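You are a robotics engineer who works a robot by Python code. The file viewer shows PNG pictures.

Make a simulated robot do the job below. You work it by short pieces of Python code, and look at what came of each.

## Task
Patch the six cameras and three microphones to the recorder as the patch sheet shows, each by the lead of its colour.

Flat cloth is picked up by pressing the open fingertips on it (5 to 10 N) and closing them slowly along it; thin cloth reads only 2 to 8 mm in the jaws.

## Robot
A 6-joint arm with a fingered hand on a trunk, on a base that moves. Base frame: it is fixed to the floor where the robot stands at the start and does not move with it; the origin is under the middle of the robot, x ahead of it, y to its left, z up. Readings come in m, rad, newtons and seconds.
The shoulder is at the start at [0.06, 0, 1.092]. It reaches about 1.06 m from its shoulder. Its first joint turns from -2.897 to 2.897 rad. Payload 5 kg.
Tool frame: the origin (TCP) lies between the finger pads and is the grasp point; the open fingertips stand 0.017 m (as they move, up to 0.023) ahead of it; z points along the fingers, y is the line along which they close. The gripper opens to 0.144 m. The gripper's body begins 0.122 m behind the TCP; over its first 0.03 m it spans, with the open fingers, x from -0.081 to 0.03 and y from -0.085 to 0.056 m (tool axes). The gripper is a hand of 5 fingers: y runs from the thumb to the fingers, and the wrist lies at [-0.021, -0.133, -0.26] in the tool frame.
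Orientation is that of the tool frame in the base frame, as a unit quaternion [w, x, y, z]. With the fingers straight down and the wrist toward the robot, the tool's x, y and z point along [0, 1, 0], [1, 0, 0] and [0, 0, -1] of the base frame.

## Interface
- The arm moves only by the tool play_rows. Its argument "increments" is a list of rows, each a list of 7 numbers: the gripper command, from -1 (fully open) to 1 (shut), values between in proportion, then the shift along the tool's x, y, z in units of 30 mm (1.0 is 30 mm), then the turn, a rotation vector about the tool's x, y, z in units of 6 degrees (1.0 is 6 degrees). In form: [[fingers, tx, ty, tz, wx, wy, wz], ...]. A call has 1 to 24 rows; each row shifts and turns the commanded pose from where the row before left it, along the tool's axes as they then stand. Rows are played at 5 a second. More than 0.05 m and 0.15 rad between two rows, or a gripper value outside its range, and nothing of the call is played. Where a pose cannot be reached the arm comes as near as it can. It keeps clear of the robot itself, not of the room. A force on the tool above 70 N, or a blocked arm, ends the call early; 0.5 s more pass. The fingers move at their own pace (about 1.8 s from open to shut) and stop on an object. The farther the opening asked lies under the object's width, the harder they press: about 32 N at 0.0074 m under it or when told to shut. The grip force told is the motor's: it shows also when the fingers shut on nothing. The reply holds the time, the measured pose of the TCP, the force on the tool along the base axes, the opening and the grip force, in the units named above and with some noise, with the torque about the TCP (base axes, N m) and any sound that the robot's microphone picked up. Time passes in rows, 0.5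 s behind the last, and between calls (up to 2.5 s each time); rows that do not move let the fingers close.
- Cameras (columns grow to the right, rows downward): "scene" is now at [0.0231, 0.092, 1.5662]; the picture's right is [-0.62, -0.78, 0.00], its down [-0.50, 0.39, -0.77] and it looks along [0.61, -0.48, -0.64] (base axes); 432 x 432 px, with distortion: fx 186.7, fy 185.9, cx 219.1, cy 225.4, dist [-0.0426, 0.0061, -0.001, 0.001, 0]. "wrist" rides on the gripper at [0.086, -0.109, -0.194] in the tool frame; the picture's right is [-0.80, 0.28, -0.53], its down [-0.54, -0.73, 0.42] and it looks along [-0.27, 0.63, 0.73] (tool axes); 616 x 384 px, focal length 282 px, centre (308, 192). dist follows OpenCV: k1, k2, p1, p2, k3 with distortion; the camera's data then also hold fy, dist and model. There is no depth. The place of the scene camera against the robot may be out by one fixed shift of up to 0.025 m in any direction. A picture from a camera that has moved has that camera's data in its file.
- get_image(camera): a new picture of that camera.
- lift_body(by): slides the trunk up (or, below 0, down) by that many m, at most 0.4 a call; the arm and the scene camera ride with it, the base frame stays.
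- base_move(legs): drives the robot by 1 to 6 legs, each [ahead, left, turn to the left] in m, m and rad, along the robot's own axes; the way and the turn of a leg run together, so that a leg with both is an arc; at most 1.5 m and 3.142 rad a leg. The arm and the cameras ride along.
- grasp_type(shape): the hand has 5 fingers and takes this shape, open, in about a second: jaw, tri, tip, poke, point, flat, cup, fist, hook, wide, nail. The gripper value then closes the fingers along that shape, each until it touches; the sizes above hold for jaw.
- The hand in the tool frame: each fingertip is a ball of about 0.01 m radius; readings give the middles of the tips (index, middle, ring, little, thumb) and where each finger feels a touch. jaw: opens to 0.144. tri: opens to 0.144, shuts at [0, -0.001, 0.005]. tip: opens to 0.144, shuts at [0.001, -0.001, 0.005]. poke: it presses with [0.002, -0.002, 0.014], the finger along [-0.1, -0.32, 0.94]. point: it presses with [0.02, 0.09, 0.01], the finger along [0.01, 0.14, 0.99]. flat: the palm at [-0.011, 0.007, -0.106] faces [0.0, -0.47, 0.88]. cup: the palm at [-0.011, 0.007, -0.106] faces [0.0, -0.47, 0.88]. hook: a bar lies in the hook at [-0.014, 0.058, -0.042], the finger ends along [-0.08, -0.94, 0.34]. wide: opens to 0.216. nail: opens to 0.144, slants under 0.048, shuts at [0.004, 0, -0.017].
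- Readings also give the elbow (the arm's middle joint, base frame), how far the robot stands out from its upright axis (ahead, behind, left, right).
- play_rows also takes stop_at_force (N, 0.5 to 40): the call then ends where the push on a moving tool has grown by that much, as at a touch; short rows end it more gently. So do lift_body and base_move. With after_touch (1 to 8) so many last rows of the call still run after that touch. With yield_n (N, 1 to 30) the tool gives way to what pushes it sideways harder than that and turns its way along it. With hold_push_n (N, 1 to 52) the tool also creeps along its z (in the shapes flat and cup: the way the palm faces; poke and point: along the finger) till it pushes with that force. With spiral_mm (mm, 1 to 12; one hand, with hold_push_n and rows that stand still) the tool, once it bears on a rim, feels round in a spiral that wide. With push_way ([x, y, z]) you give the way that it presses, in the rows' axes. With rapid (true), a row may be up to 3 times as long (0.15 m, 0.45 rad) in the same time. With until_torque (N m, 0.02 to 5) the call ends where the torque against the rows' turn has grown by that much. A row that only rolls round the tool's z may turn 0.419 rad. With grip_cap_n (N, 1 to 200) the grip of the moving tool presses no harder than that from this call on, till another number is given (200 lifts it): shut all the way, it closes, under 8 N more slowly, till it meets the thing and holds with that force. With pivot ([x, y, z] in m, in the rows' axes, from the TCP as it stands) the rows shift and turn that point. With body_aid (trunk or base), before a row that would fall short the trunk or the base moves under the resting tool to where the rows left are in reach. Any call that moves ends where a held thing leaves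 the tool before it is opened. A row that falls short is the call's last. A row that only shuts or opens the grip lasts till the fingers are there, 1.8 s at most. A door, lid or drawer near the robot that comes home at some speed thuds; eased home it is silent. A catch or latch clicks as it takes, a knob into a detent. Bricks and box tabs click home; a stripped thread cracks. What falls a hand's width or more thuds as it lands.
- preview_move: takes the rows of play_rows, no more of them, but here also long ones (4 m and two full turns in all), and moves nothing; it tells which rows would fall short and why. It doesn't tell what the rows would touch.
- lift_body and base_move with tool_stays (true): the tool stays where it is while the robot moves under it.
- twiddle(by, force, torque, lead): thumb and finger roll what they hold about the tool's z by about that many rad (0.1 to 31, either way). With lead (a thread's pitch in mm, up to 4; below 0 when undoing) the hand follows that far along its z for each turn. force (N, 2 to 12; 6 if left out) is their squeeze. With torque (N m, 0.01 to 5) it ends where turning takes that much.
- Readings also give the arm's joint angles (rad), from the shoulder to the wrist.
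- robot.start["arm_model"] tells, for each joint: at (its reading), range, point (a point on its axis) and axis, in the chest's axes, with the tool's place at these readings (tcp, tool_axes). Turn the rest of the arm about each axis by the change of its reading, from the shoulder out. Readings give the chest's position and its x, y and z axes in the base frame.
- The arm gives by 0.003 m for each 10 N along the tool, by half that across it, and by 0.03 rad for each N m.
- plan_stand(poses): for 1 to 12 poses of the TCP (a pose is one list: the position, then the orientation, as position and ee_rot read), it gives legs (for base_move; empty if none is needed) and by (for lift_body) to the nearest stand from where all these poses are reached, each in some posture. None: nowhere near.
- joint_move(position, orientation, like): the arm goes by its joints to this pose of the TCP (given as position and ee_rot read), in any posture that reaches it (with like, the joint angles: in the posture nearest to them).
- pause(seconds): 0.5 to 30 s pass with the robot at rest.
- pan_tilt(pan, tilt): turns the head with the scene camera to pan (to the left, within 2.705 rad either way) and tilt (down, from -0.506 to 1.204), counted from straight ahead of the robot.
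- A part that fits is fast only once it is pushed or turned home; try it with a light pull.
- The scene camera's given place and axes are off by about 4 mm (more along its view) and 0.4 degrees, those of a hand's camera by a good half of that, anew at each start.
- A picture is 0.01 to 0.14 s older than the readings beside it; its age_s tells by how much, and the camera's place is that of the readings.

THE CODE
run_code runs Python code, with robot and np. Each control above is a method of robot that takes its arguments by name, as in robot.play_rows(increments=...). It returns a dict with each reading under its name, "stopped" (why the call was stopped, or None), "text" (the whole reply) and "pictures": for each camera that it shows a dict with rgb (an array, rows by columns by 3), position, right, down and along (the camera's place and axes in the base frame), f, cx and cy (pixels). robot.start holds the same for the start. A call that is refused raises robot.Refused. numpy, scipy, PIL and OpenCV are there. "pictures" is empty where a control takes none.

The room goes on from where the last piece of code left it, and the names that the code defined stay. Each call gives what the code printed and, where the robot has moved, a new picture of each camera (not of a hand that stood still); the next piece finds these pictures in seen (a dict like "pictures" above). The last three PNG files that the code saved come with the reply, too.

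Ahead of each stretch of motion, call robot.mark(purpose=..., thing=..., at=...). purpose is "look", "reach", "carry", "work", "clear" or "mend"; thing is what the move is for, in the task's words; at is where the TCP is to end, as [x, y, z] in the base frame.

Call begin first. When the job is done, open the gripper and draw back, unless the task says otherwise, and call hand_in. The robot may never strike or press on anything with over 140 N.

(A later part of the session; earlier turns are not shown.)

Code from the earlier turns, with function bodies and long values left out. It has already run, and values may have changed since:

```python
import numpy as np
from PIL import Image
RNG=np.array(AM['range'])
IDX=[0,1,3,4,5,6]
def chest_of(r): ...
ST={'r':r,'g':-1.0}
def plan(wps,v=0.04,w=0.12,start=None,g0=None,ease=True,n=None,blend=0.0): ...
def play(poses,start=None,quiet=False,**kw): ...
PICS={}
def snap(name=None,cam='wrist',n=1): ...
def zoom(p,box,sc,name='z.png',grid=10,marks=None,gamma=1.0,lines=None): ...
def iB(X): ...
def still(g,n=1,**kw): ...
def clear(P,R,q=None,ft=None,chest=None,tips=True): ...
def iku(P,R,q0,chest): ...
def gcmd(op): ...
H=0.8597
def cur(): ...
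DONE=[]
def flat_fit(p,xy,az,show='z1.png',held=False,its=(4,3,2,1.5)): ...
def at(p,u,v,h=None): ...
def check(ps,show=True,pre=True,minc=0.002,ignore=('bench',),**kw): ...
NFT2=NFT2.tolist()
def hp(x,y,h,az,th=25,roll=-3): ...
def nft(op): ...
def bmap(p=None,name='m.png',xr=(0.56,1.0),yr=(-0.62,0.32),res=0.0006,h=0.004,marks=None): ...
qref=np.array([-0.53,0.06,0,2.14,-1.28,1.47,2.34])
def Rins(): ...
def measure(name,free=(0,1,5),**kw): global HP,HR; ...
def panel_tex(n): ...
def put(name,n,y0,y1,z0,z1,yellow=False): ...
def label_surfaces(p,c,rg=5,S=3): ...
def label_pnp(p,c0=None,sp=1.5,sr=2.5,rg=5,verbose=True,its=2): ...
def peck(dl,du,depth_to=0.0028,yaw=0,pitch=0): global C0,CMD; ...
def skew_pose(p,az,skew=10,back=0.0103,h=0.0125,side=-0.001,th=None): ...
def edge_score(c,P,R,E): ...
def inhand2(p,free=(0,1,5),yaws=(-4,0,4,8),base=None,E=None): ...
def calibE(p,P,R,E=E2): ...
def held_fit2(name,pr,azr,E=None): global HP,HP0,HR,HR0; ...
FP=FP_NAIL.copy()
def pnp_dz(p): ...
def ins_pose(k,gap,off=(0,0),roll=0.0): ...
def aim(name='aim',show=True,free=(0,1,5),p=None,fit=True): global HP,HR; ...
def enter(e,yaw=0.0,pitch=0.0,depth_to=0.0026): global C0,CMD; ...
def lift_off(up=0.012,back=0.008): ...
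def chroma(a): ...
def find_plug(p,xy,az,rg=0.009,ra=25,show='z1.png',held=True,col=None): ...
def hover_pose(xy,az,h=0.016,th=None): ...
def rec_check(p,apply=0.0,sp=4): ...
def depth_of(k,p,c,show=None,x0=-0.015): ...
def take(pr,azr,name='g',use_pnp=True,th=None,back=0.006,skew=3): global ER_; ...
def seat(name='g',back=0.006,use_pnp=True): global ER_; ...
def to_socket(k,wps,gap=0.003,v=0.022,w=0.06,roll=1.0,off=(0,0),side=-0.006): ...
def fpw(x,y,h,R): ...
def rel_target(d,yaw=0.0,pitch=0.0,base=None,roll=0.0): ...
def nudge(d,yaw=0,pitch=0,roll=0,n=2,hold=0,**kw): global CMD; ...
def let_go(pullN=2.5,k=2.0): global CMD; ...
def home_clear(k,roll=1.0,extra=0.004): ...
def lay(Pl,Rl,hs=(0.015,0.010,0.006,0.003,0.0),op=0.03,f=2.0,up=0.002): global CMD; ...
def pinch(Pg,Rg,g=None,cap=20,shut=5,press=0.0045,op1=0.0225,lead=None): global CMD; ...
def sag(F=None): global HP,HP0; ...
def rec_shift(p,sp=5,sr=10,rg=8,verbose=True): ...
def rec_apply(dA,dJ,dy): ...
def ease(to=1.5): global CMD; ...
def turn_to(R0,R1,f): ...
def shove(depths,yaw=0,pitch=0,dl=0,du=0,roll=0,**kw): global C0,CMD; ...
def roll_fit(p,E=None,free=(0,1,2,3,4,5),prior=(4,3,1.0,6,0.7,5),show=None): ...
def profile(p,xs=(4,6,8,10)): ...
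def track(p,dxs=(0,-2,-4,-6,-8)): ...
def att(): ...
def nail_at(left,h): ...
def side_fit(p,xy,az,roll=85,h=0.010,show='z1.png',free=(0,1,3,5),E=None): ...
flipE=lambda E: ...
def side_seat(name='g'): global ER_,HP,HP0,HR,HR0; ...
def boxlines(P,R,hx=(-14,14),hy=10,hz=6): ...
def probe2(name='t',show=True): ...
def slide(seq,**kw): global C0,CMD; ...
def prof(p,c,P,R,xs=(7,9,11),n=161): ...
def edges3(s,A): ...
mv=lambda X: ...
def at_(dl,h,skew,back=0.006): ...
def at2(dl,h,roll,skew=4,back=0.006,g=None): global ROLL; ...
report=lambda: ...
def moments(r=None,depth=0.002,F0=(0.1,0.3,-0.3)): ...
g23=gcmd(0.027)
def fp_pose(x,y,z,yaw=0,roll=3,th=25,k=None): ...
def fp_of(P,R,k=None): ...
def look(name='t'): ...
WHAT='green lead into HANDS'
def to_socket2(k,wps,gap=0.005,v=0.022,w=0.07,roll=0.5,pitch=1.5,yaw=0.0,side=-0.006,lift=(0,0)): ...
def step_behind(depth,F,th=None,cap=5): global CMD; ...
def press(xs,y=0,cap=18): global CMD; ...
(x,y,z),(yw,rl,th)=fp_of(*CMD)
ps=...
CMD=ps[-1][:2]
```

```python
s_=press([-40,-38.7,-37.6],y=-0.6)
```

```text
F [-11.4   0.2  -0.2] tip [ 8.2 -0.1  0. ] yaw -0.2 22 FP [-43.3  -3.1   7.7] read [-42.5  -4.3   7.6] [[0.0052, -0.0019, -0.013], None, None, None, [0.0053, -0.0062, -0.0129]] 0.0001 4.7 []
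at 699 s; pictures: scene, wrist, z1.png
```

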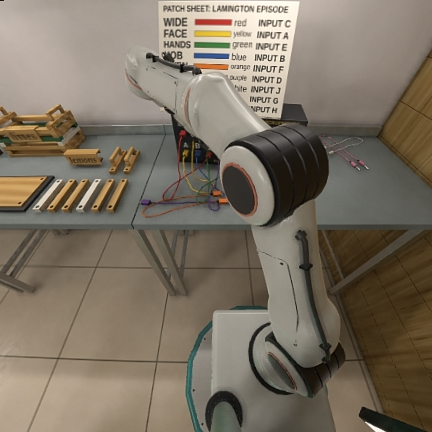

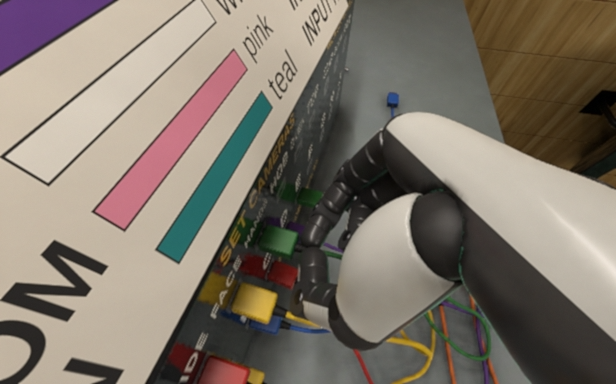

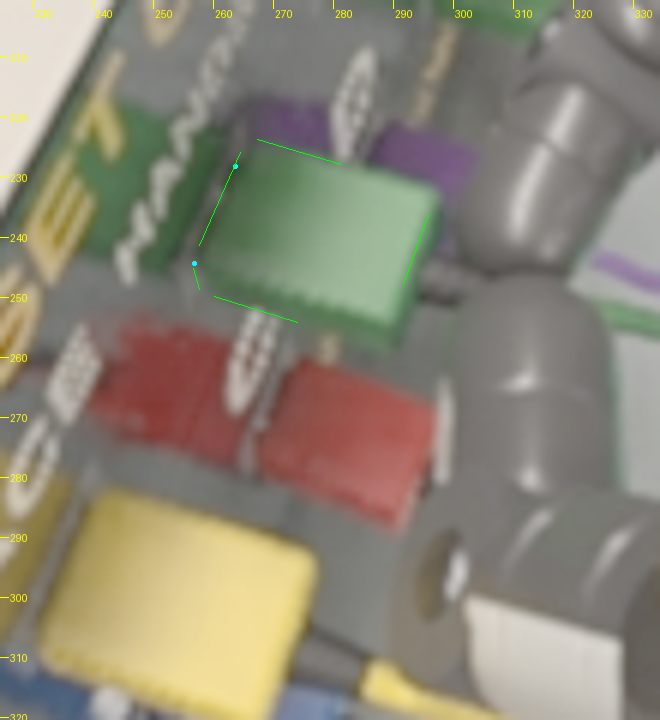

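```python
s_=press([-36.7,-35.9])
```

```text
F [-11.8  -0.3  -0.3] tip [ 9.3 -0.4  0. ] yaw -1.6 19 FP [-42.2  -3.    7.5] read [-41.1  -3.4   7.2] [[0.0049, -0.0009, -0.0138], None, None, None, [0.0052, -0.0053, -0.0133]] 0.0001 5.0 ['heard: snap']
at 700 s; pictures: scene, wrist, z1.png
```

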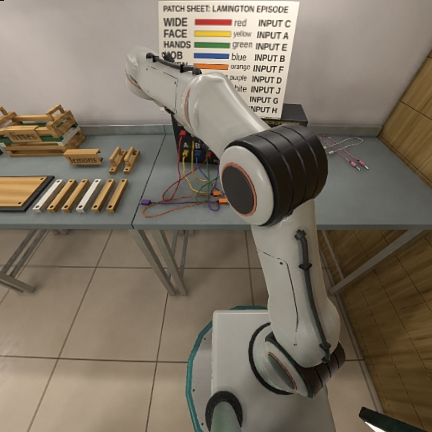

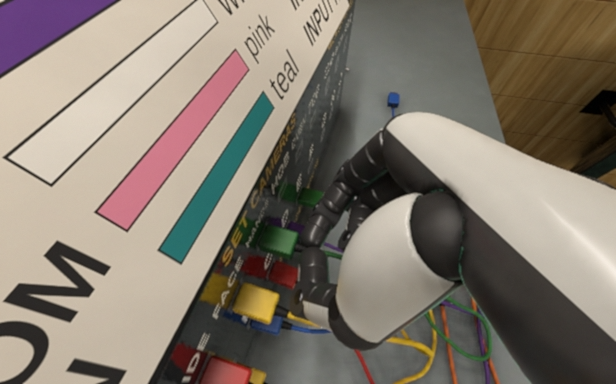

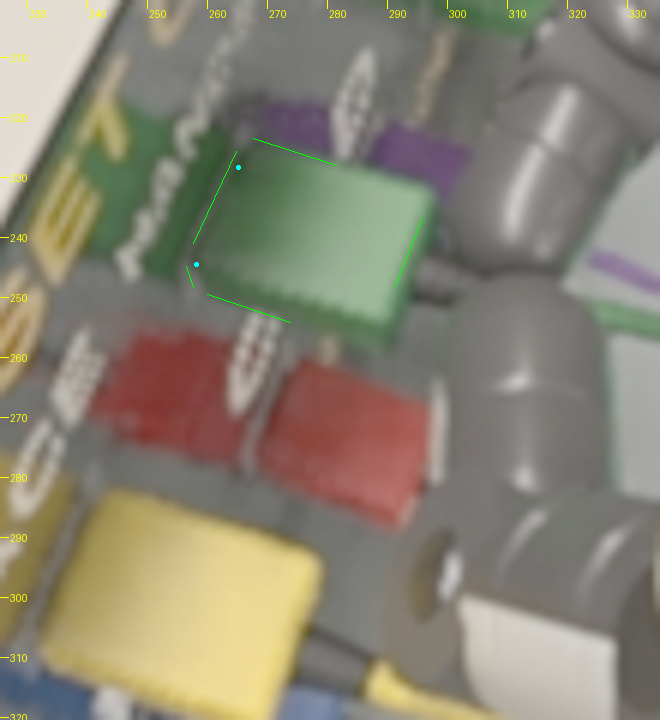

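```python
DONE.append('HANDS');p=PICS['t'];print(np.round(at(p,393,99),3))
def survey(x,y,azs,ths=(25,30),ch=None,back=0.009):
    ch=ch or chest_of(ST['r'])
    for th in ths:
        q=iku(*hp(x,y,0.0125,0,th,2),qref,ch)[0];out=[];a0=0
        for az in azs:
            for a_ in np.linspace(a0,az,6)[1:]:
                P,R=skew_pose((x,y),np.radians(a_),skew=0,back=back,th=th);q,e=iku(P,R,q,ch)
            a0=az;marg=np.minimum(q[IDX]-RNG[IDX,0],RNG[IDX,1]-q[IDX]);c_=clear(P,R,q,ft=NFT2,chest=ch);c_.pop('bench');k=min(c_,key=c_.get)
            out.append(f'{az}: {k} {c_[k]:.3f} m{marg.min():.2f}(q{marg.argmin()})'+(' ERR' if e>1e-3 else ''))
        print((x,y),th,' | '.join(out))
ROLL=np.radians(2)
survey(0.812,-0.329,(-50,-60,-70,-80,-90))
survey(0.762,-0.007,(-50,-60,-70,-80,-90))
survey(0.717,-0.024,(-50,-60,-70,-80,-90))
survey(0.745,0.248,(0,15,30))
bmap(xr=(0.6,1.0),yr=(-0.45,0.32),res=0.0006)
```

```text
[ 0.813 -0.331  0.872]
(0.812, -0.329) 25 -50: rec 0.005 m0.78(q5) | -60: rec -0.004 m0.77(q5) | -70: rec -0.007 m0.67(q4) | -80: sheet -0.028 m0.48(q4) | -90: sheet -0.051 m0.26(q4)
(0.812, -0.329) 30 -50: rec 0.016 m0.66(q5) | -60: rec 0.002 m0.66(q5) | -70: rec -0.006 m0.66(q5) | -80: rec -0.031 m0.50(q4) | -90: sheet -0.056 m0.27(q4)
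(0.762, -0.007) 25 -50: sheet 0.089 m0.48(q4) | -60: sheet 0.076 m0.31(q4) | -70: sheet 0.065 m0.12(q4) | -80: sheet 0.049 m-0.16(q4) | -90: sheet 0.026 m-0.28(q4) ERR
(0.762, -0.007) 30 -50: sheet 0.102 m0.49(q4) | -60: sheet 0.086 m0.30(q4) | -70: sheet 0.072 m0.07(q4) | -80: sheet 0.054 m-0.28(q4) ERR | -90: sheet 0.025 m-0.28(q4) ERR
(0.717, -0.024) 25 -50: sheet 0.132 m0.57(q4) | -60: sheet 0.118 m0.44(q4) | -70: sheet 0.107 m0.32(q4) | -80: sheet 0.091 m0.20(q4) | -90: sheet 0.064 m0.11(q4)
(0.717, -0.024) 30 -50: sheet 0.144 m0.50(q5) | -60: sheet 0.128 m0.42(q4) | -70: sheet 0.115 m0.28(q4) | -80: sheet 0.094 m0.13(q4) | -90: sheet 0.064 m-0.02(q4)
(0.745, 0.248) 25 0: kit 0.001 m0.77(q4) | 15: kit 0.010 m0.91(q5) | 30: kit 0.021 m0.94(q5)
(0.745, 0.248) 30 0: kit 0.000 m0.80(q5) | 15: kit 0.010 m0.78(q5) | 30: kit 0.022 m0.80(q5)
at 700 s; pictures: m.png
```

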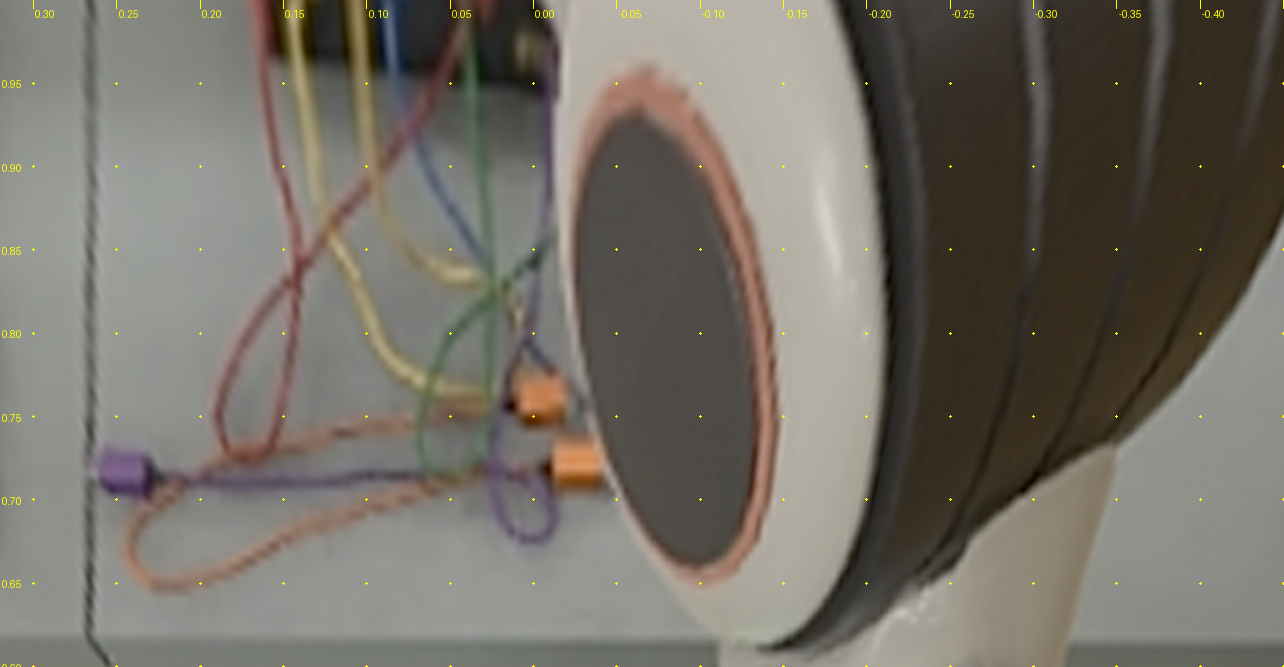

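```python
(x,y,z),(yw,rl,th)=fp_of(*CMD);g14=gcmd(0.014)
ps=[(*fp_pose(x-3,y,z+0.6,yw,rl,th),1),(*fp_pose(x-7,y,z+1.2,yw,rl,th),g14),(*fp_pose(x-9,y,z+5,yw,rl,th),g14),(*fp_pose(x-13,y-1,z+14,yw,rl,th),gcmd(0.018))]
ps+=plan([(*fp_pose(x-50,y-15,z+22,-5,5,29),g23),(*hp(0.78,-0.035,0.14,-35,27,4),g23),(*hp(0.722,-0.045,0.075,-68,25,4),g23)],v=0.026,w=0.11,start=ps[-1][:2],g0=ps[-1][2],blend=1.0)
if check(ps,minc=0.008):
    robot.mark(purpose='reach',thing='orange lead: near plug',at=ps[-1][0].tolist())
    r=play(ps,start=CMD,grip_cap_n=20);CMD=ps[-1][:2]
    p=snap('h',n=6);Image.fromarray(p['rgb']).resize((1232,768),Image.BICUBIC).save('z1.png');bmap(xr=(0.6,1.0),yr=(-0.45,0.32),res=0.0006)
```

```text
17 rows; ikerr 0.0 max dq 0.09 end q [-0.53  0.41  1.36 -1.45  2.72  2.24] {'rec': (0.026, 0), 'sheet': (0.042, 0)}
t:703.5 | position:[0.6762, -0.2602, 0.9171] | ft_force:[1.1, -0.5, 0.5] | ft_torque:[0.04, 0.0, 0.01] | opening:0.0254 | finger_force:0.1 | joint angles:[-0.527, 0.394, 0.0, 1.372, -1.442, 2.705, 2.253] | stopped:  | []
at 703 s; pictures: scene, wrist, z1.png, m.png
```

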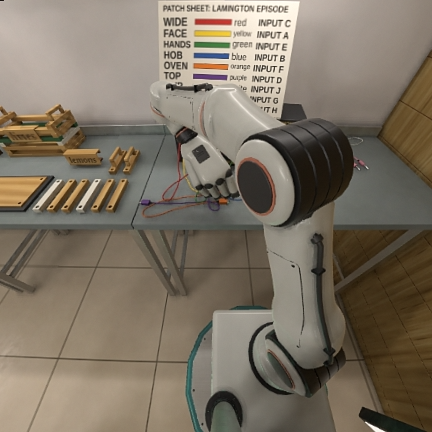

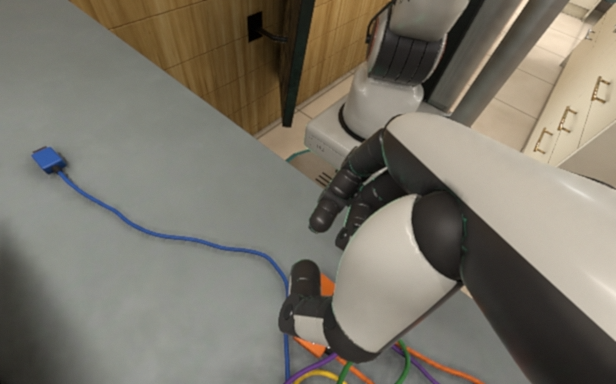

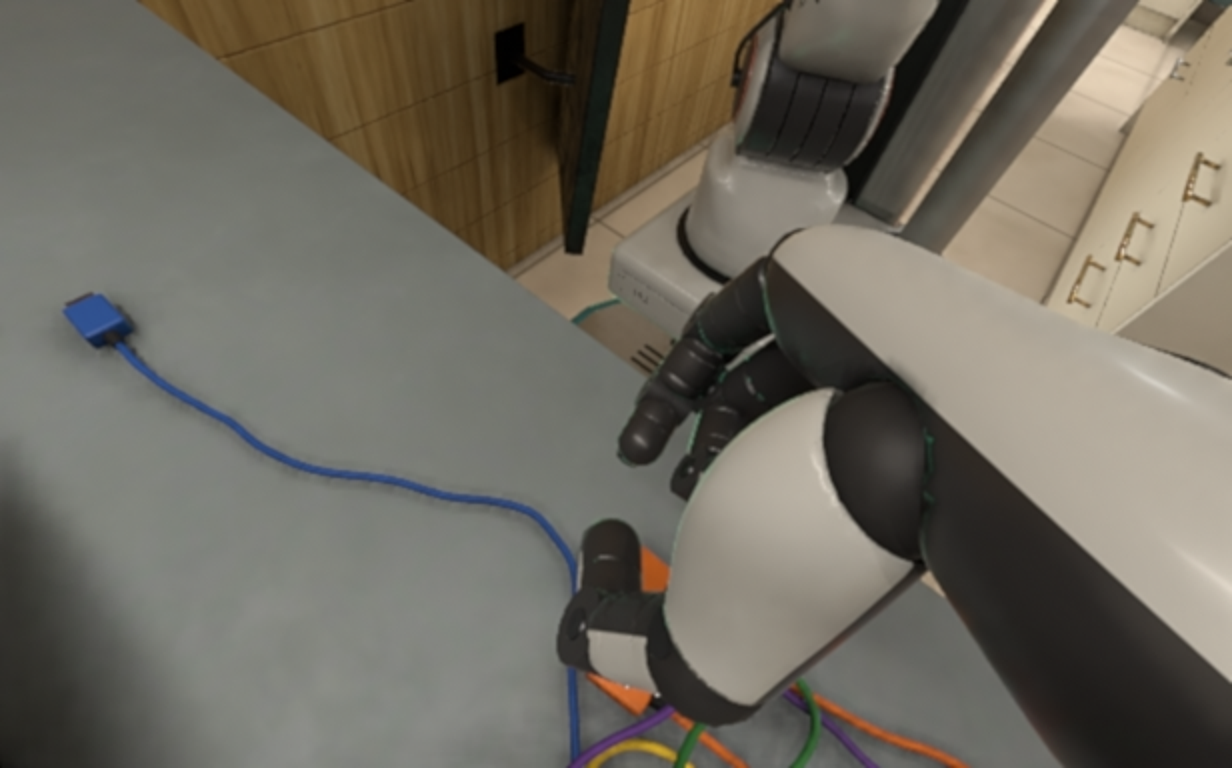

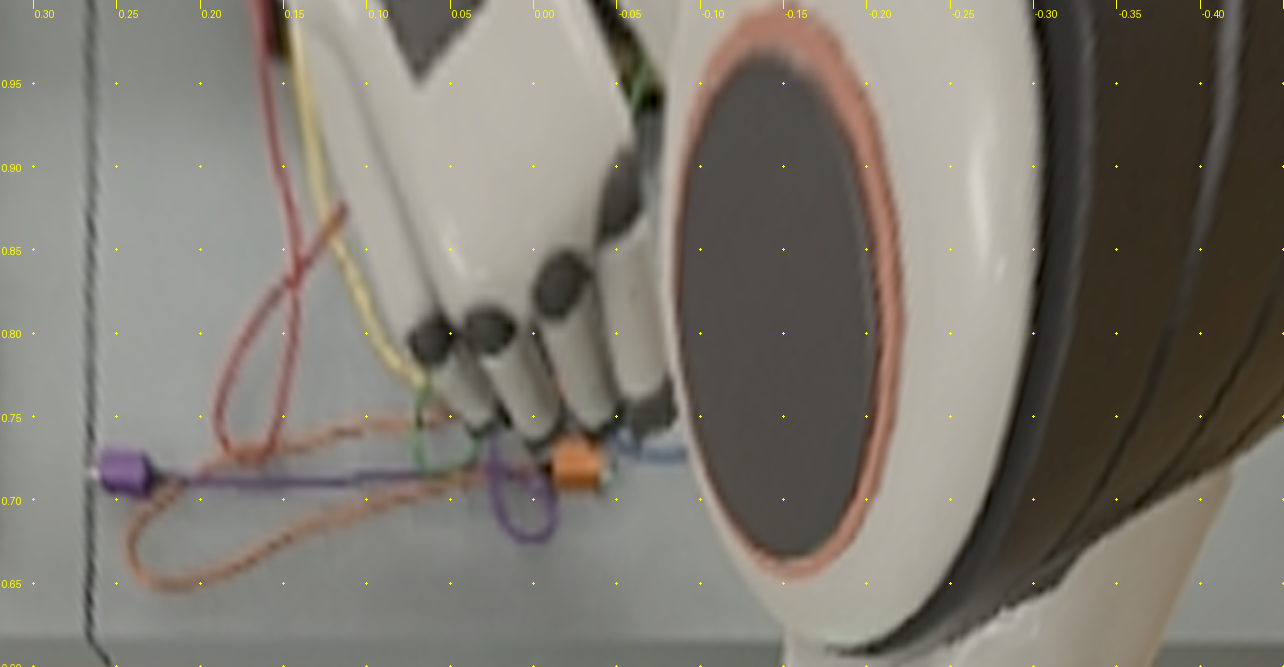

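```python
print([np.round(at(p,u,v,0.002)[:2],3).tolist() for u,v in ((62,174),(120,215),(150,233),(200,241),(250,251),(275,265),(287,290),(287,370))]);pb,ab=flat_fit(p,at(p,49,158)[:2],np.radians(-85),show=None)
Ph,Rh=hp(0.7205,-0.024,0.033,-80,22,7)
ps=plan([(Ph+[0,0,0.008],turn_to(CMD[1],Rh,0.85),g23),(Ph,Rh,g23)],v=0.015,w=0.08,start=CMD,g0=g23,blend=0.6)
if check(ps,minc=0.008):
    r=play(ps,start=CMD);CMD=ps[-1][:2]
    p=snap('h',n=6);pl,al=find_plug(p,(0.7195,-0.026),np.radians(-88),rg=0.008,ra=20);print(np.round(iB(cur()[0]+cur()[1]@FP)-[0,0,H],4))
    zoom(p,(230,190,420,384),5,'z2.png',gamma=0.8)
```

```text
[[0.811, -0.311], [0.799, -0.224], [0.791, -0.185], [0.764, -0.143], [0.739, -0.099], [0.733, -0.071], [0.743, -0.046], [0.791, -0.003]]
plug [ 0.8116 -0.3333  0.8657] -92.0 {0: 0.17, 1: -0.11, 2: 0.2, 3: -0.25, 4: 0.04, 5: -0.38}
5 rows; ikerr 0.0 max dq 0.1 end q [-0.5   0.46  1.36 -1.14  2.53  2.6 ] {'bench': (0.019, 4)}
t:704.9 | position:[0.6815, -0.2393, 0.8759] | ft_force:[0.1, 0.3, -0.6] | ft_torque:[-0.01, -0.03, 0.0] | opening:0.0254 | finger_force:0.1 | joint angles:[-0.499, 0.445, 0.0, 1.372, -1.136, 2.517, 2.602] | stopped:  | []
coarse 0.81 [ 0.7195 -0.025 ] -88
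plug [ 0.7198 -0.0252  0.8657] -89.4 {0: 0.02, 1: -0.12, 2: 0.16, 3: -0.34, 4: -0.21, 5: -0.01}
[ 0.7196 -0.0244  0.0334]
at 705 s; pictures: scene, wrist, z1.png, z2.png
```

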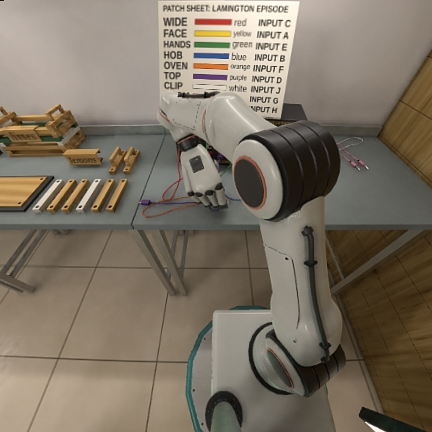

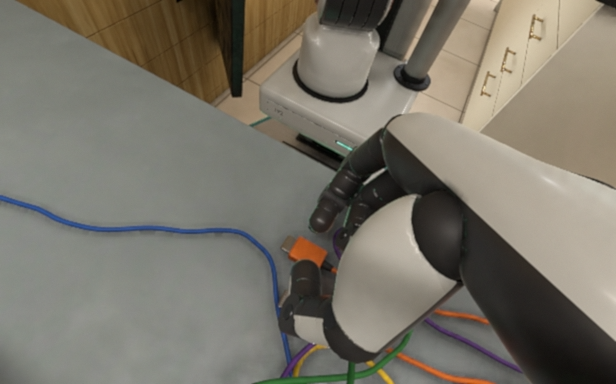

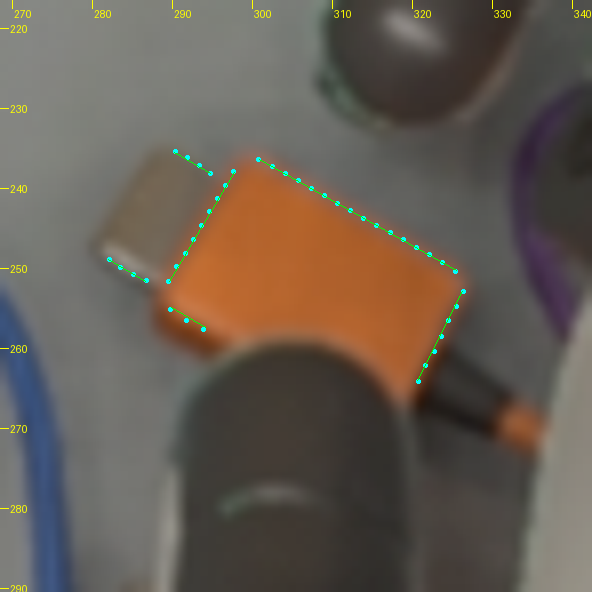

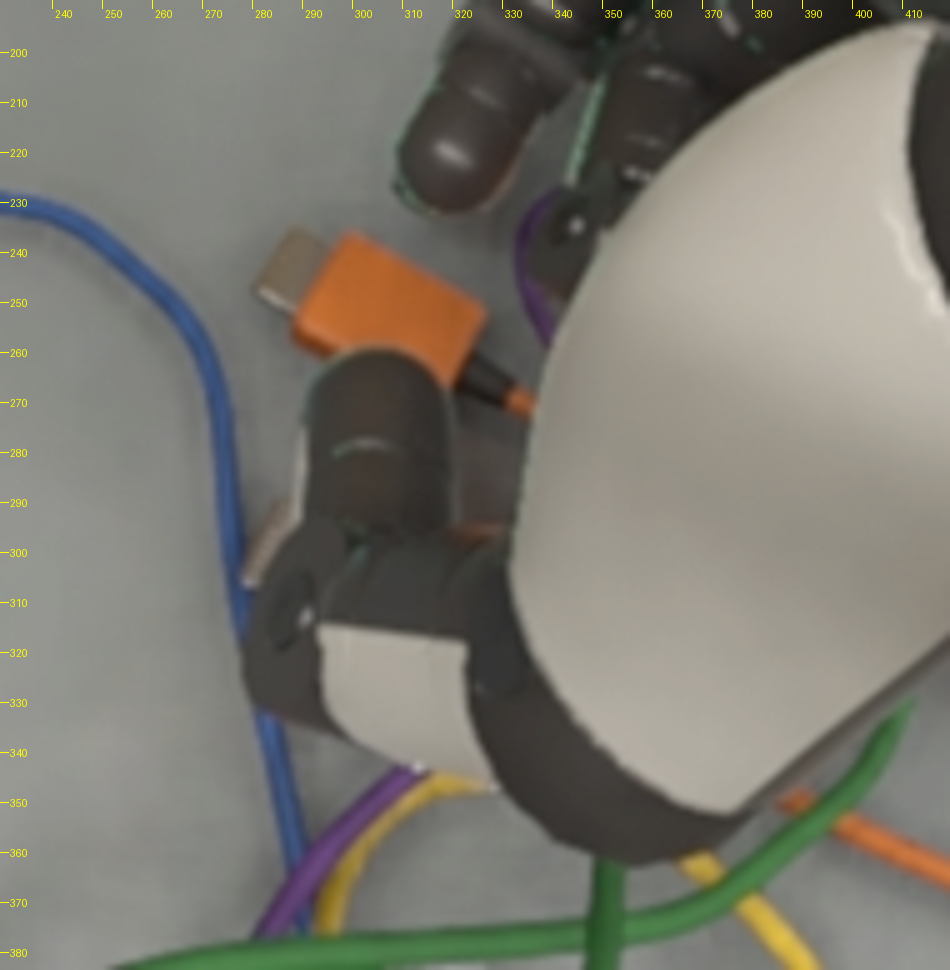

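```python
def hpp(pl,al,h,back=-0.003,az=None,th=22,roll=7,side=-0.001):
    u=np.array([np.cos(al),np.sin(al)]);xy=np.array(pl[:2])-back*u+side*np.array([-u[1],u[0]]);return hp(xy[0],xy[1],h,np.degrees(al) if az is None else az,th,roll)
ps=[(*hpp(pl,al,h,az=a_),g23) for h,a_ in ((0.029,-83),(0.024,-86),(0.0205,-86),(0.018,-86),(0.017,-86))]
if check(ps,minc=0.004):
    r=play(ps,start=CMD,stop_at_force=4,grip_cap_n=8);CMD=ps[-1][:2] if not r['stopped'] else cur()
    print(np.round(iB(cur()[0]+cur()[1]@FP)-[0,0,H],4))
    if iB(cur()[0]+cur()[1]@FP)[2]-H<0.0205:
        r=still(1.0,4);p=snap('g',n=3);zoom(p,(250,200,370,340),6,'z1.png',gamma=0.8)
```

```text
5 rows; ikerr 0.0 max dq 0.05 end q [-0.47  0.47  1.37 -1.06  2.48  2.72] {'bench': (0.003, 4)}
t:706.2 | position:[0.6783, -0.2452, 0.8581] | ft_force:[0.2, -0.3, 0.6] | ft_torque:[-0.03, 0.0, 0.04] | opening:0.0254 | finger_force:0.1 | joint angles:[-0.468, 0.466, 0.0, 1.382, -1.049, 2.471, 2.719] | stopped:  | []
[ 0.7169 -0.0275  0.0159]
t:708.1 | position:[0.6784, -0.2452, 0.8583] | ft_force:[0.4, -0.7, 0.9] | mean force:[0.12, -0.07, 0.46] | ft_torque:[0.01, -0.04, 0.03] | opening:0.0151 | finger_force:8.1 | joint angles:[-0.466, 0.466, 0.0, 1.382, -1.049, 2.471, 2.719] | stopped:  | ['touch: [[0.0002, 0.0102, -0.0101], -, -, -, [0.0002, -0.0117, -0.011]]']
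at 708 s; pictures: scene, wrist, z1.png
```

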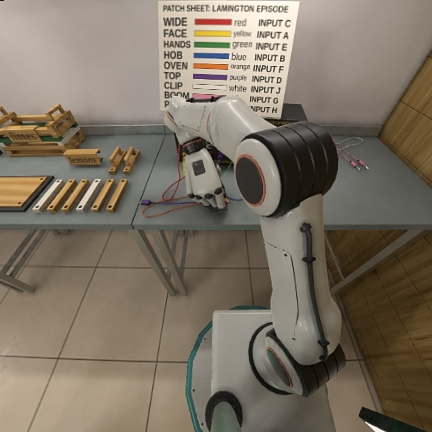

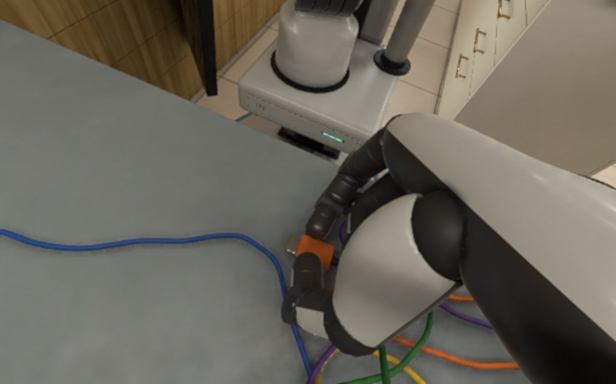

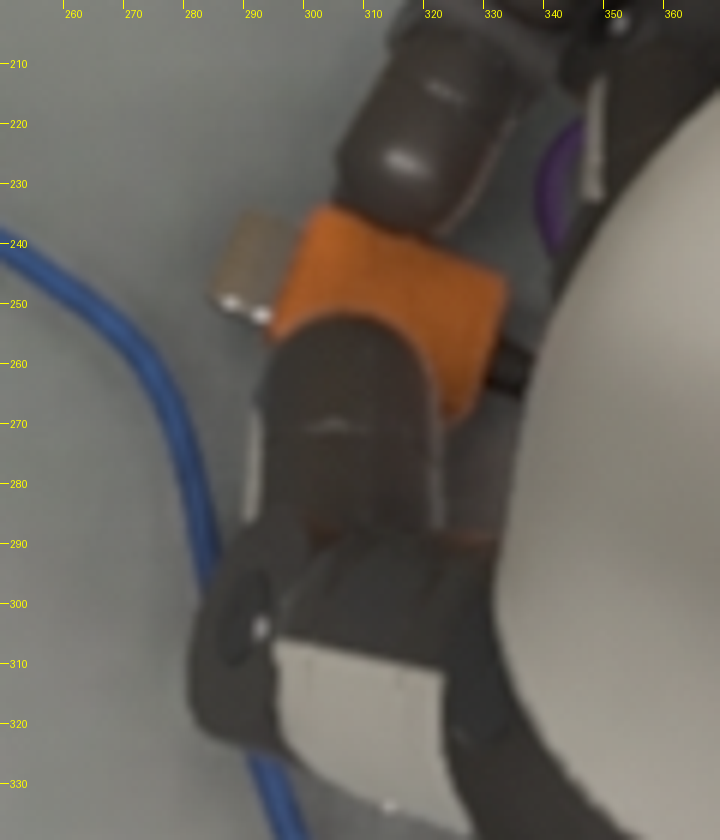

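```python
ps=[(*hp(0.7185,-0.029,0.022,-86,22,7),1)]+plan([(*hp(0.714,-0.05,0.029,-88,22,7),1),(*hp(0.695,-0.12,0.029,-93,22,7),1),(*hp(0.682,-0.185,0.024,-95,22,7),1),(*hp(0.681,-0.19,0.018,-95,22,7),1)],v=0.022,w=0.08,start=hp(0.7185,-0.029,0.022,-86,22,7),g0=1,blend=0.8)
ps+=[(*hp(0.681,-0.19,0.0165,-95,22,7),1)]
if check(ps,minc=0.004):
    robot.mark(purpose='carry',thing='orange lead: near plug out into the open',at=ps[-1][0].tolist())
    r=play(ps,start=CMD);CMD=ps[-1][:2];p=snap('g',n=3);zoom(p,(250,200,370,340),6,'z1.png',gamma=0.8)
```

```text
12 rows; ikerr 0.0 max dq 0.04 end q [-0.18  0.26  1.68 -1.    2.29  2.73] {'bench': (0.004, 11)}
t:711.0 | position:[0.5964, -0.3869, 0.8578] | ft_force:[0.0, 0.3, 2.6] | ft_torque:[-0.01, -0.02, 0.04] | opening:0.0152 | finger_force:7.8 | joint angles:[-0.18, 0.255, 0.0, 1.679, -0.997, 2.283, 2.73] | stopped:  | ['touch: [[-0.0004, 0.0094, -0.0092], -, -, -, [-0.0006, -0.0108, -0.0095]]']
at 711 s; pictures: scene, wrist, z1.png
```

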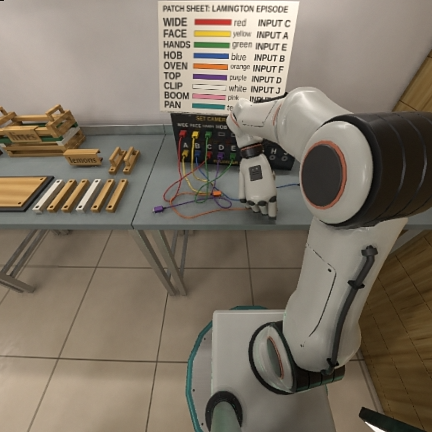

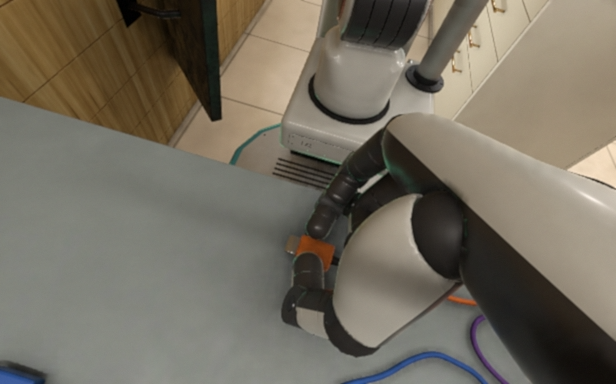

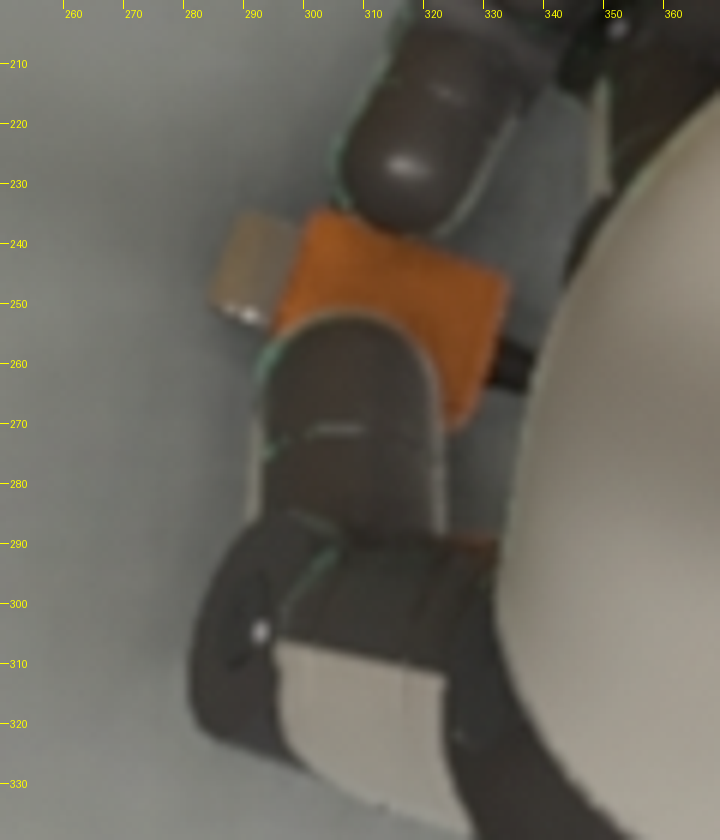

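```python
s=bmap(xr=(0.6,1.0),yr=(-0.4,0.32),res=0.0006);zoom(s,(140,150,260,230),9,'z1.png',gamma=0.8)
```

```text
at 711 s; pictures: m.png, z1.png
```

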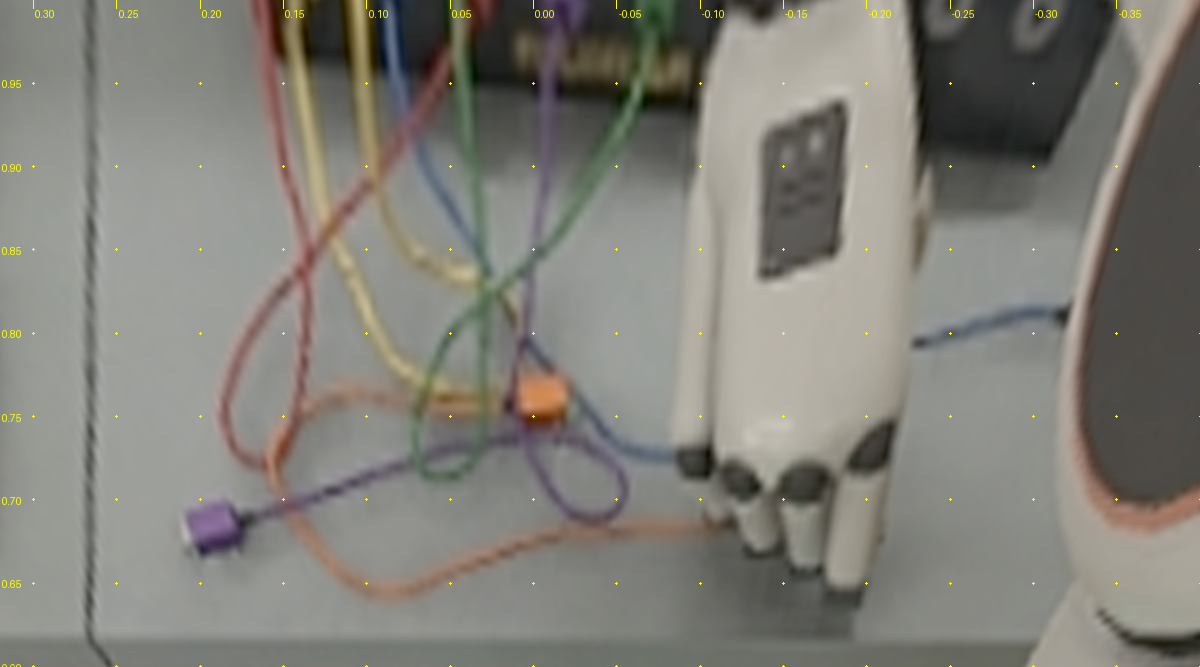

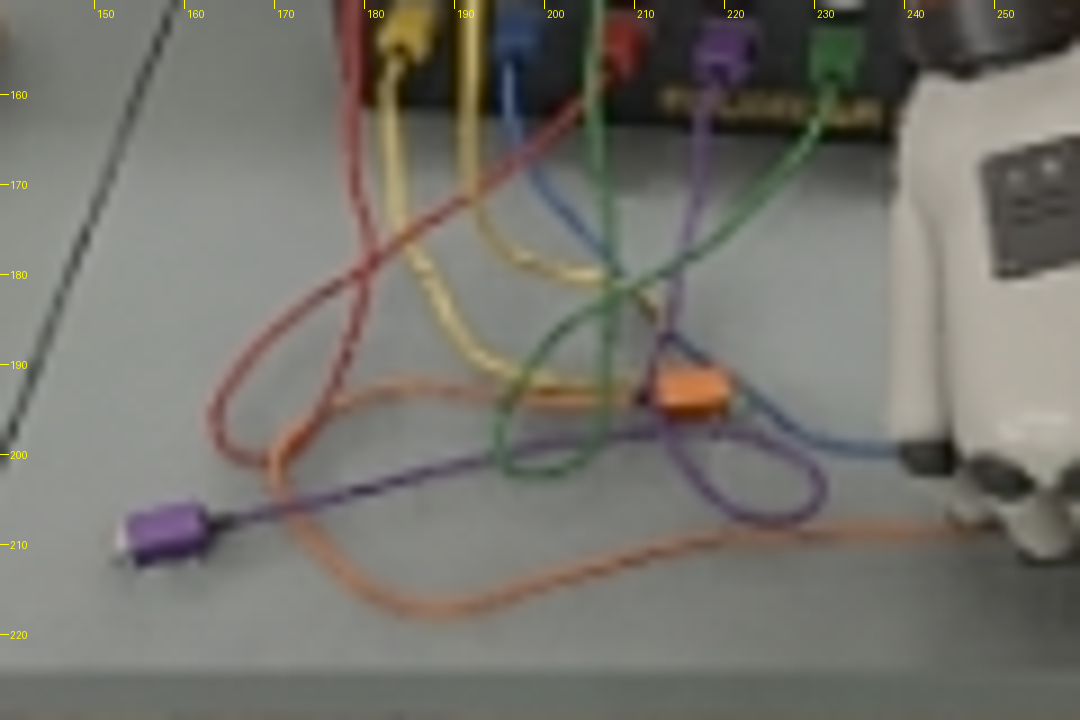

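```python
S1=np.array([0.681,-0.187]);P0,R0_=CMD
ps=[(P0+[0,0,0.001],R0_,g23),(P0+[0,0,0.002],R0_,g23),(P0+[0,0,0.010],R0_,g23)]
Ph,Rh=hp(0.760,-0.010,0.036,-84,20,7)
ps+=plan([(*hp(0.69,-0.17,0.05,-93,22,7),g23),(*hp(0.745,-0.045,0.055,-86,20,7),g23),(Ph,Rh,g23)],v=0.028,w=0.08,start=ps[-1][:2],g0=g23,blend=0.8)
if check(ps,minc=0.004):
    robot.mark(purpose='reach',thing='orange lead: far plug',at=Ph.tolist())
    r=play(ps,start=CMD);CMD=ps[-1][:2]
    p=snap('h',n=6);pl,al=find_plug(p,(0.760,-0.004),np.radians(-88),rg=0.008,ra=20);print(np.round(iB(cur()[0]+cur()[1]@FP)-[0,0,H],4))
    zoom(p,(230,170,420,364),5,'z2.png',gamma=0.8)
```

```text
13 rows; ikerr 0.0 max dq 0.07 end q [-0.46  0.59  1.13 -1.26  2.72  2.45] {'bench': (0.005, 0)}
t:714.9 | position:[0.7213, -0.2386, 0.877] | ft_force:[0.1, -0.1, -0.3] | ft_torque:[0.01, -0.05, 0.02] | opening:0.0274 | finger_force:0.2 | joint angles:[-0.464, 0.579, 0.0, 1.154, -1.244, 2.7, 2.473] | stopped:  | []
coarse 0.77 [ 0.758 -0.005] -88
plug [ 0.7579 -0.0043  0.8657] -84.2 {0: 0.01, 1: -0.03, 2: 0.03, 3: 0.75, 4: -0.28, 5: 0.44}
[ 0.7578 -0.0107  0.036 ]
at 715 s; pictures: scene, wrist, z1.png, z2.png
```

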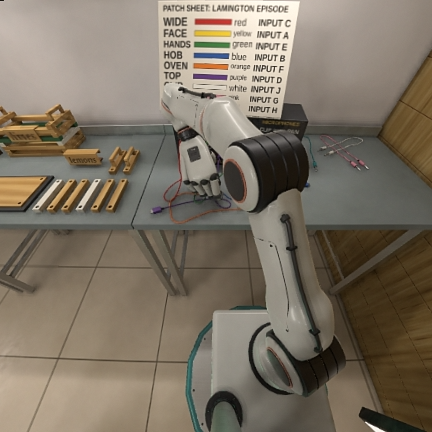

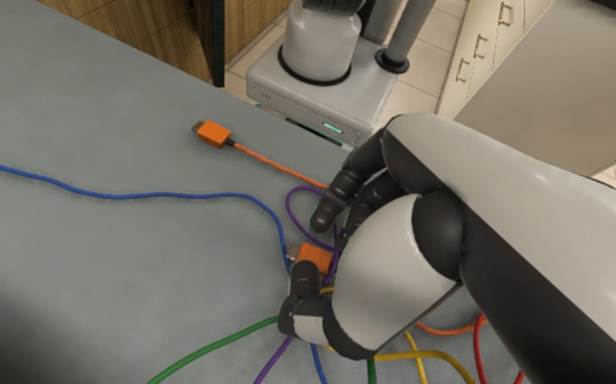

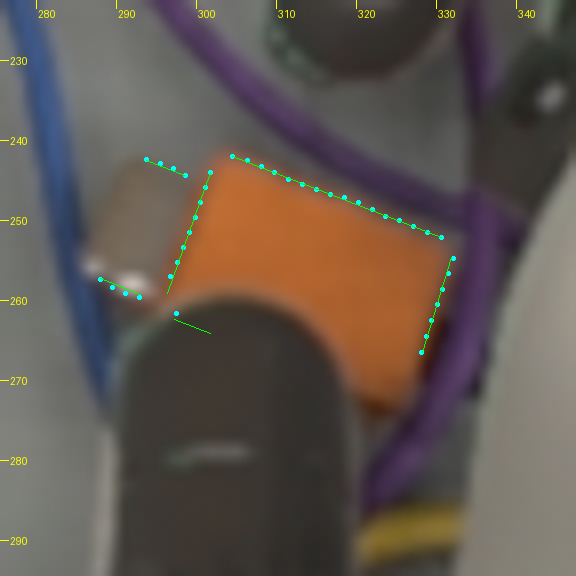

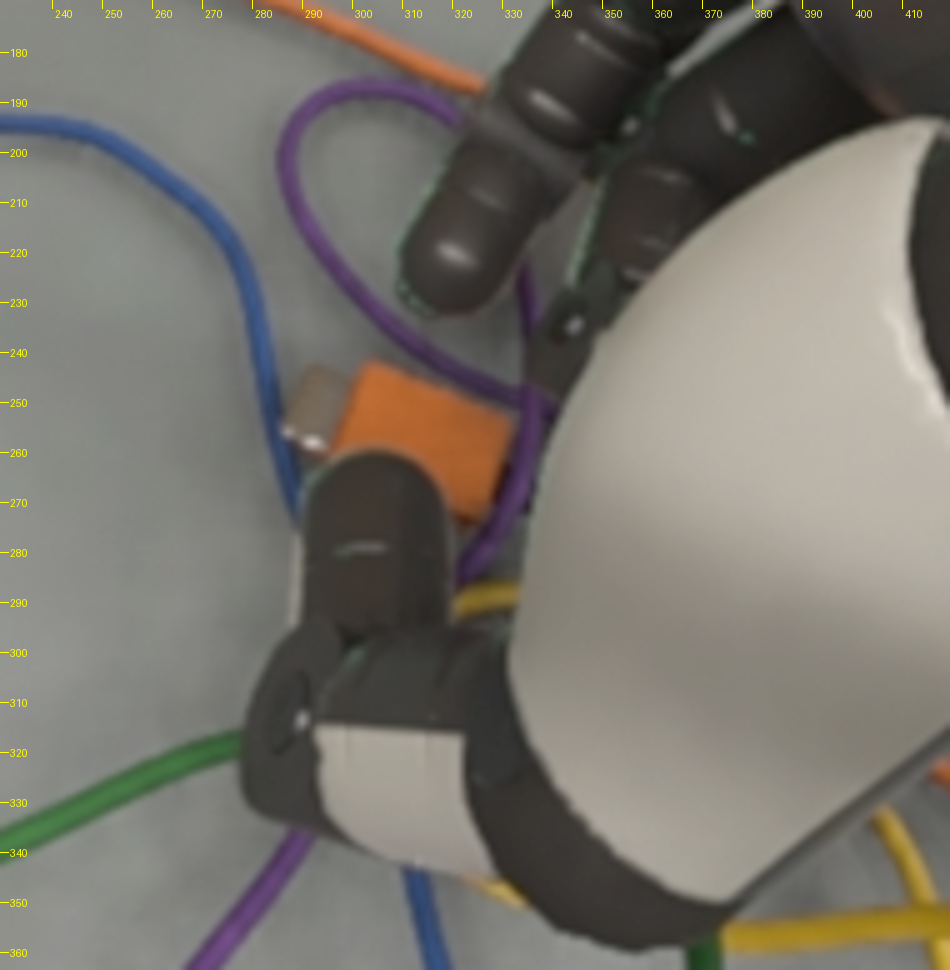

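```python
ps=[(*hpp(pl,al,h,back=-0.001,th=20,roll=6,side=0.0),g23) for h in (0.031,0.025,0.0215,0.019,0.018)]
if check(ps,minc=0.004):
    r=play(ps,start=CMD,stop_at_force=4,grip_cap_n=8);CMD=ps[-1][:2] if not r['stopped'] else cur()
    print(np.round(iB(cur()[0]+cur()[1]@FP)-[0,0,H],4))
    if iB(cur()[0]+cur()[1]@FP)[2]-H<0.0205:
        r=still(1.0,4);p=snap('g',n=3);zoom(p,(250,200,370,340),6,'z1.png',gamma=0.8)
```

```text
5 rows; ikerr 0.0 max dq 0.05 end q [-0.47  0.61  1.15 -1.2   2.67  2.51] {'bench': (0.004, 4), 'sheet': (0.059, 4)}
t:716.2 | position:[0.7219, -0.2328, 0.8609] | ft_force:[0.3, -1.0, 0.1] | ft_torque:[0.03, 0.02, -0.03] | opening:0.0275 | finger_force:0.1 | joint angles:[-0.469, 0.6, 0.0, 1.171, -1.185, 2.644, 2.529] | stopped:  | []
[ 0.7573 -0.0058  0.0176]
t:718.3 | position:[0.7218, -0.2324, 0.8613] | ft_force:[-0.5, 0.0, 4.0] | mean force:[-0.31, -0.14, 1.79] | ft_torque:[-0.01, -0.03, 0.0] | opening:0.0114 | finger_force:7.7 | joint angles:[-0.469, 0.599, 0.0, 1.171, -1.182, 2.641, 2.532] | stopped:  | ['touch: [[-0.0012, 0.0085, -0.0079], -, -, -, [-0.001, -0.0117, -0.0078]]']
at 718 s; pictures: scene, wrist, z1.png
```

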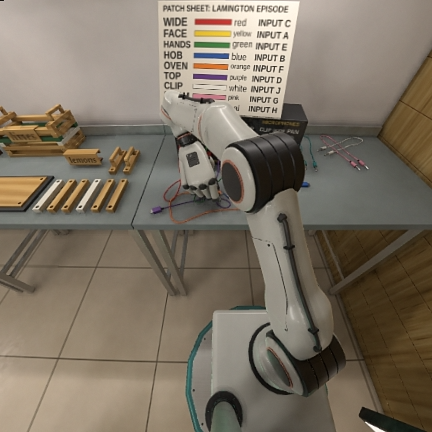

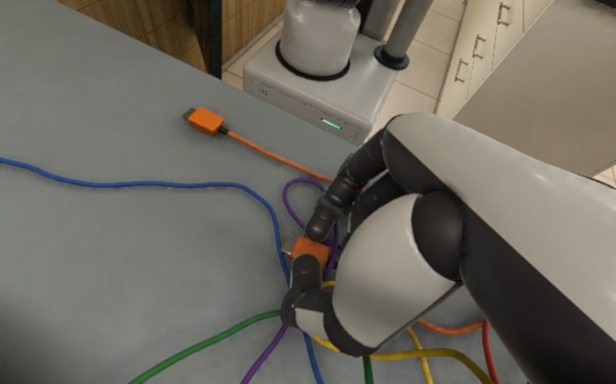

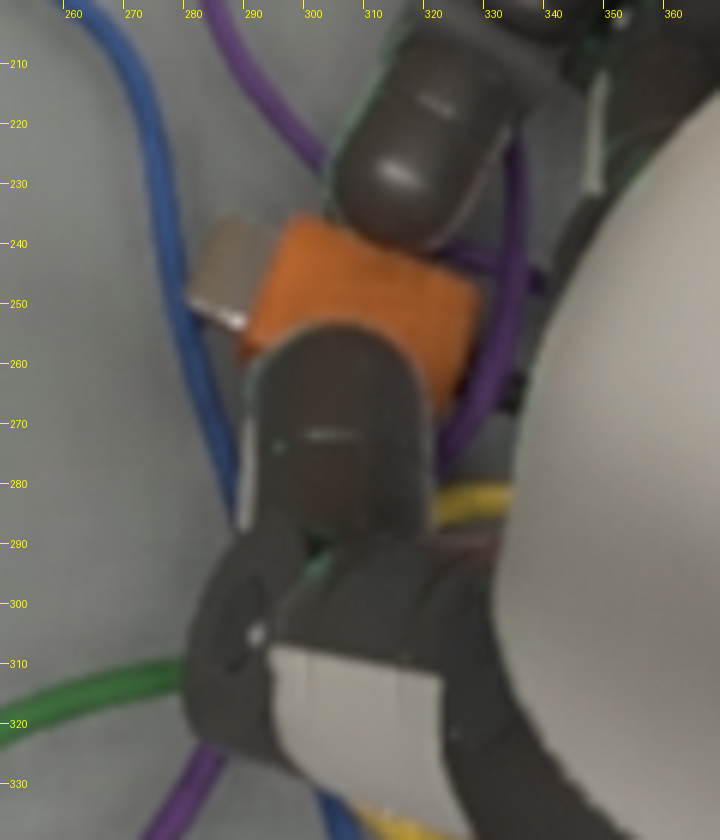

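```python
st=hp(0.7585,-0.0065,0.023,-84,20,6)
ps=[(*st,1)]+plan([(*hp(0.762,-0.025,0.028,-82,20,6),1),(*hp(0.775,-0.07,0.029,-70,21,6),1),(*hp(0.803,-0.108,0.028,-48,23,5),1),(*hp(0.831,-0.127,0.0245,-31,25,5),1),(*hp(0.834,-0.129,0.020,-29,25,5),1)],v=0.018,w=0.09,start=st,g0=1,blend=0.8)
ps+=[(*hp(0.834,-0.129,0.0185,-29,25,5),1)]
if check(ps,minc=0.004):
    robot.mark(purpose='carry',thing='orange lead: far plug out into the open',at=ps[-1][0].tolist())
    r=play(ps,start=CMD);CMD=ps[-1][:2];p=snap('g',n=3);zoom(p,(250,200,370,340),6,'z1.png',gamma=0.8)
```

```text
16 rows; ikerr 0.0 max dq 0.09 end q [-0.4   0.31  1.62 -1.21  1.8   2.22] {'bench': (0.005, 15), 'rec': (0.04, 15), 'sheet': (0.04, 15)}
t:722.0 | position:[0.7624, -0.3733, 0.8619] | ft_force:[0.2, 0.2, 0.6] | ft_torque:[0.04, -0.03, -0.02] | opening:0.0107 | finger_force:3.7 | joint angles:[-0.4, 0.307, 0.0, 1.628, -1.21, 1.799, 2.227] | stopped:  | ['touch: [[0.0002, 0.0076, -0.0081], -, -, -, [-0.0017, -0.0115, -0.007]]']
at 722 s; pictures: scene, wrist, z1.png
```

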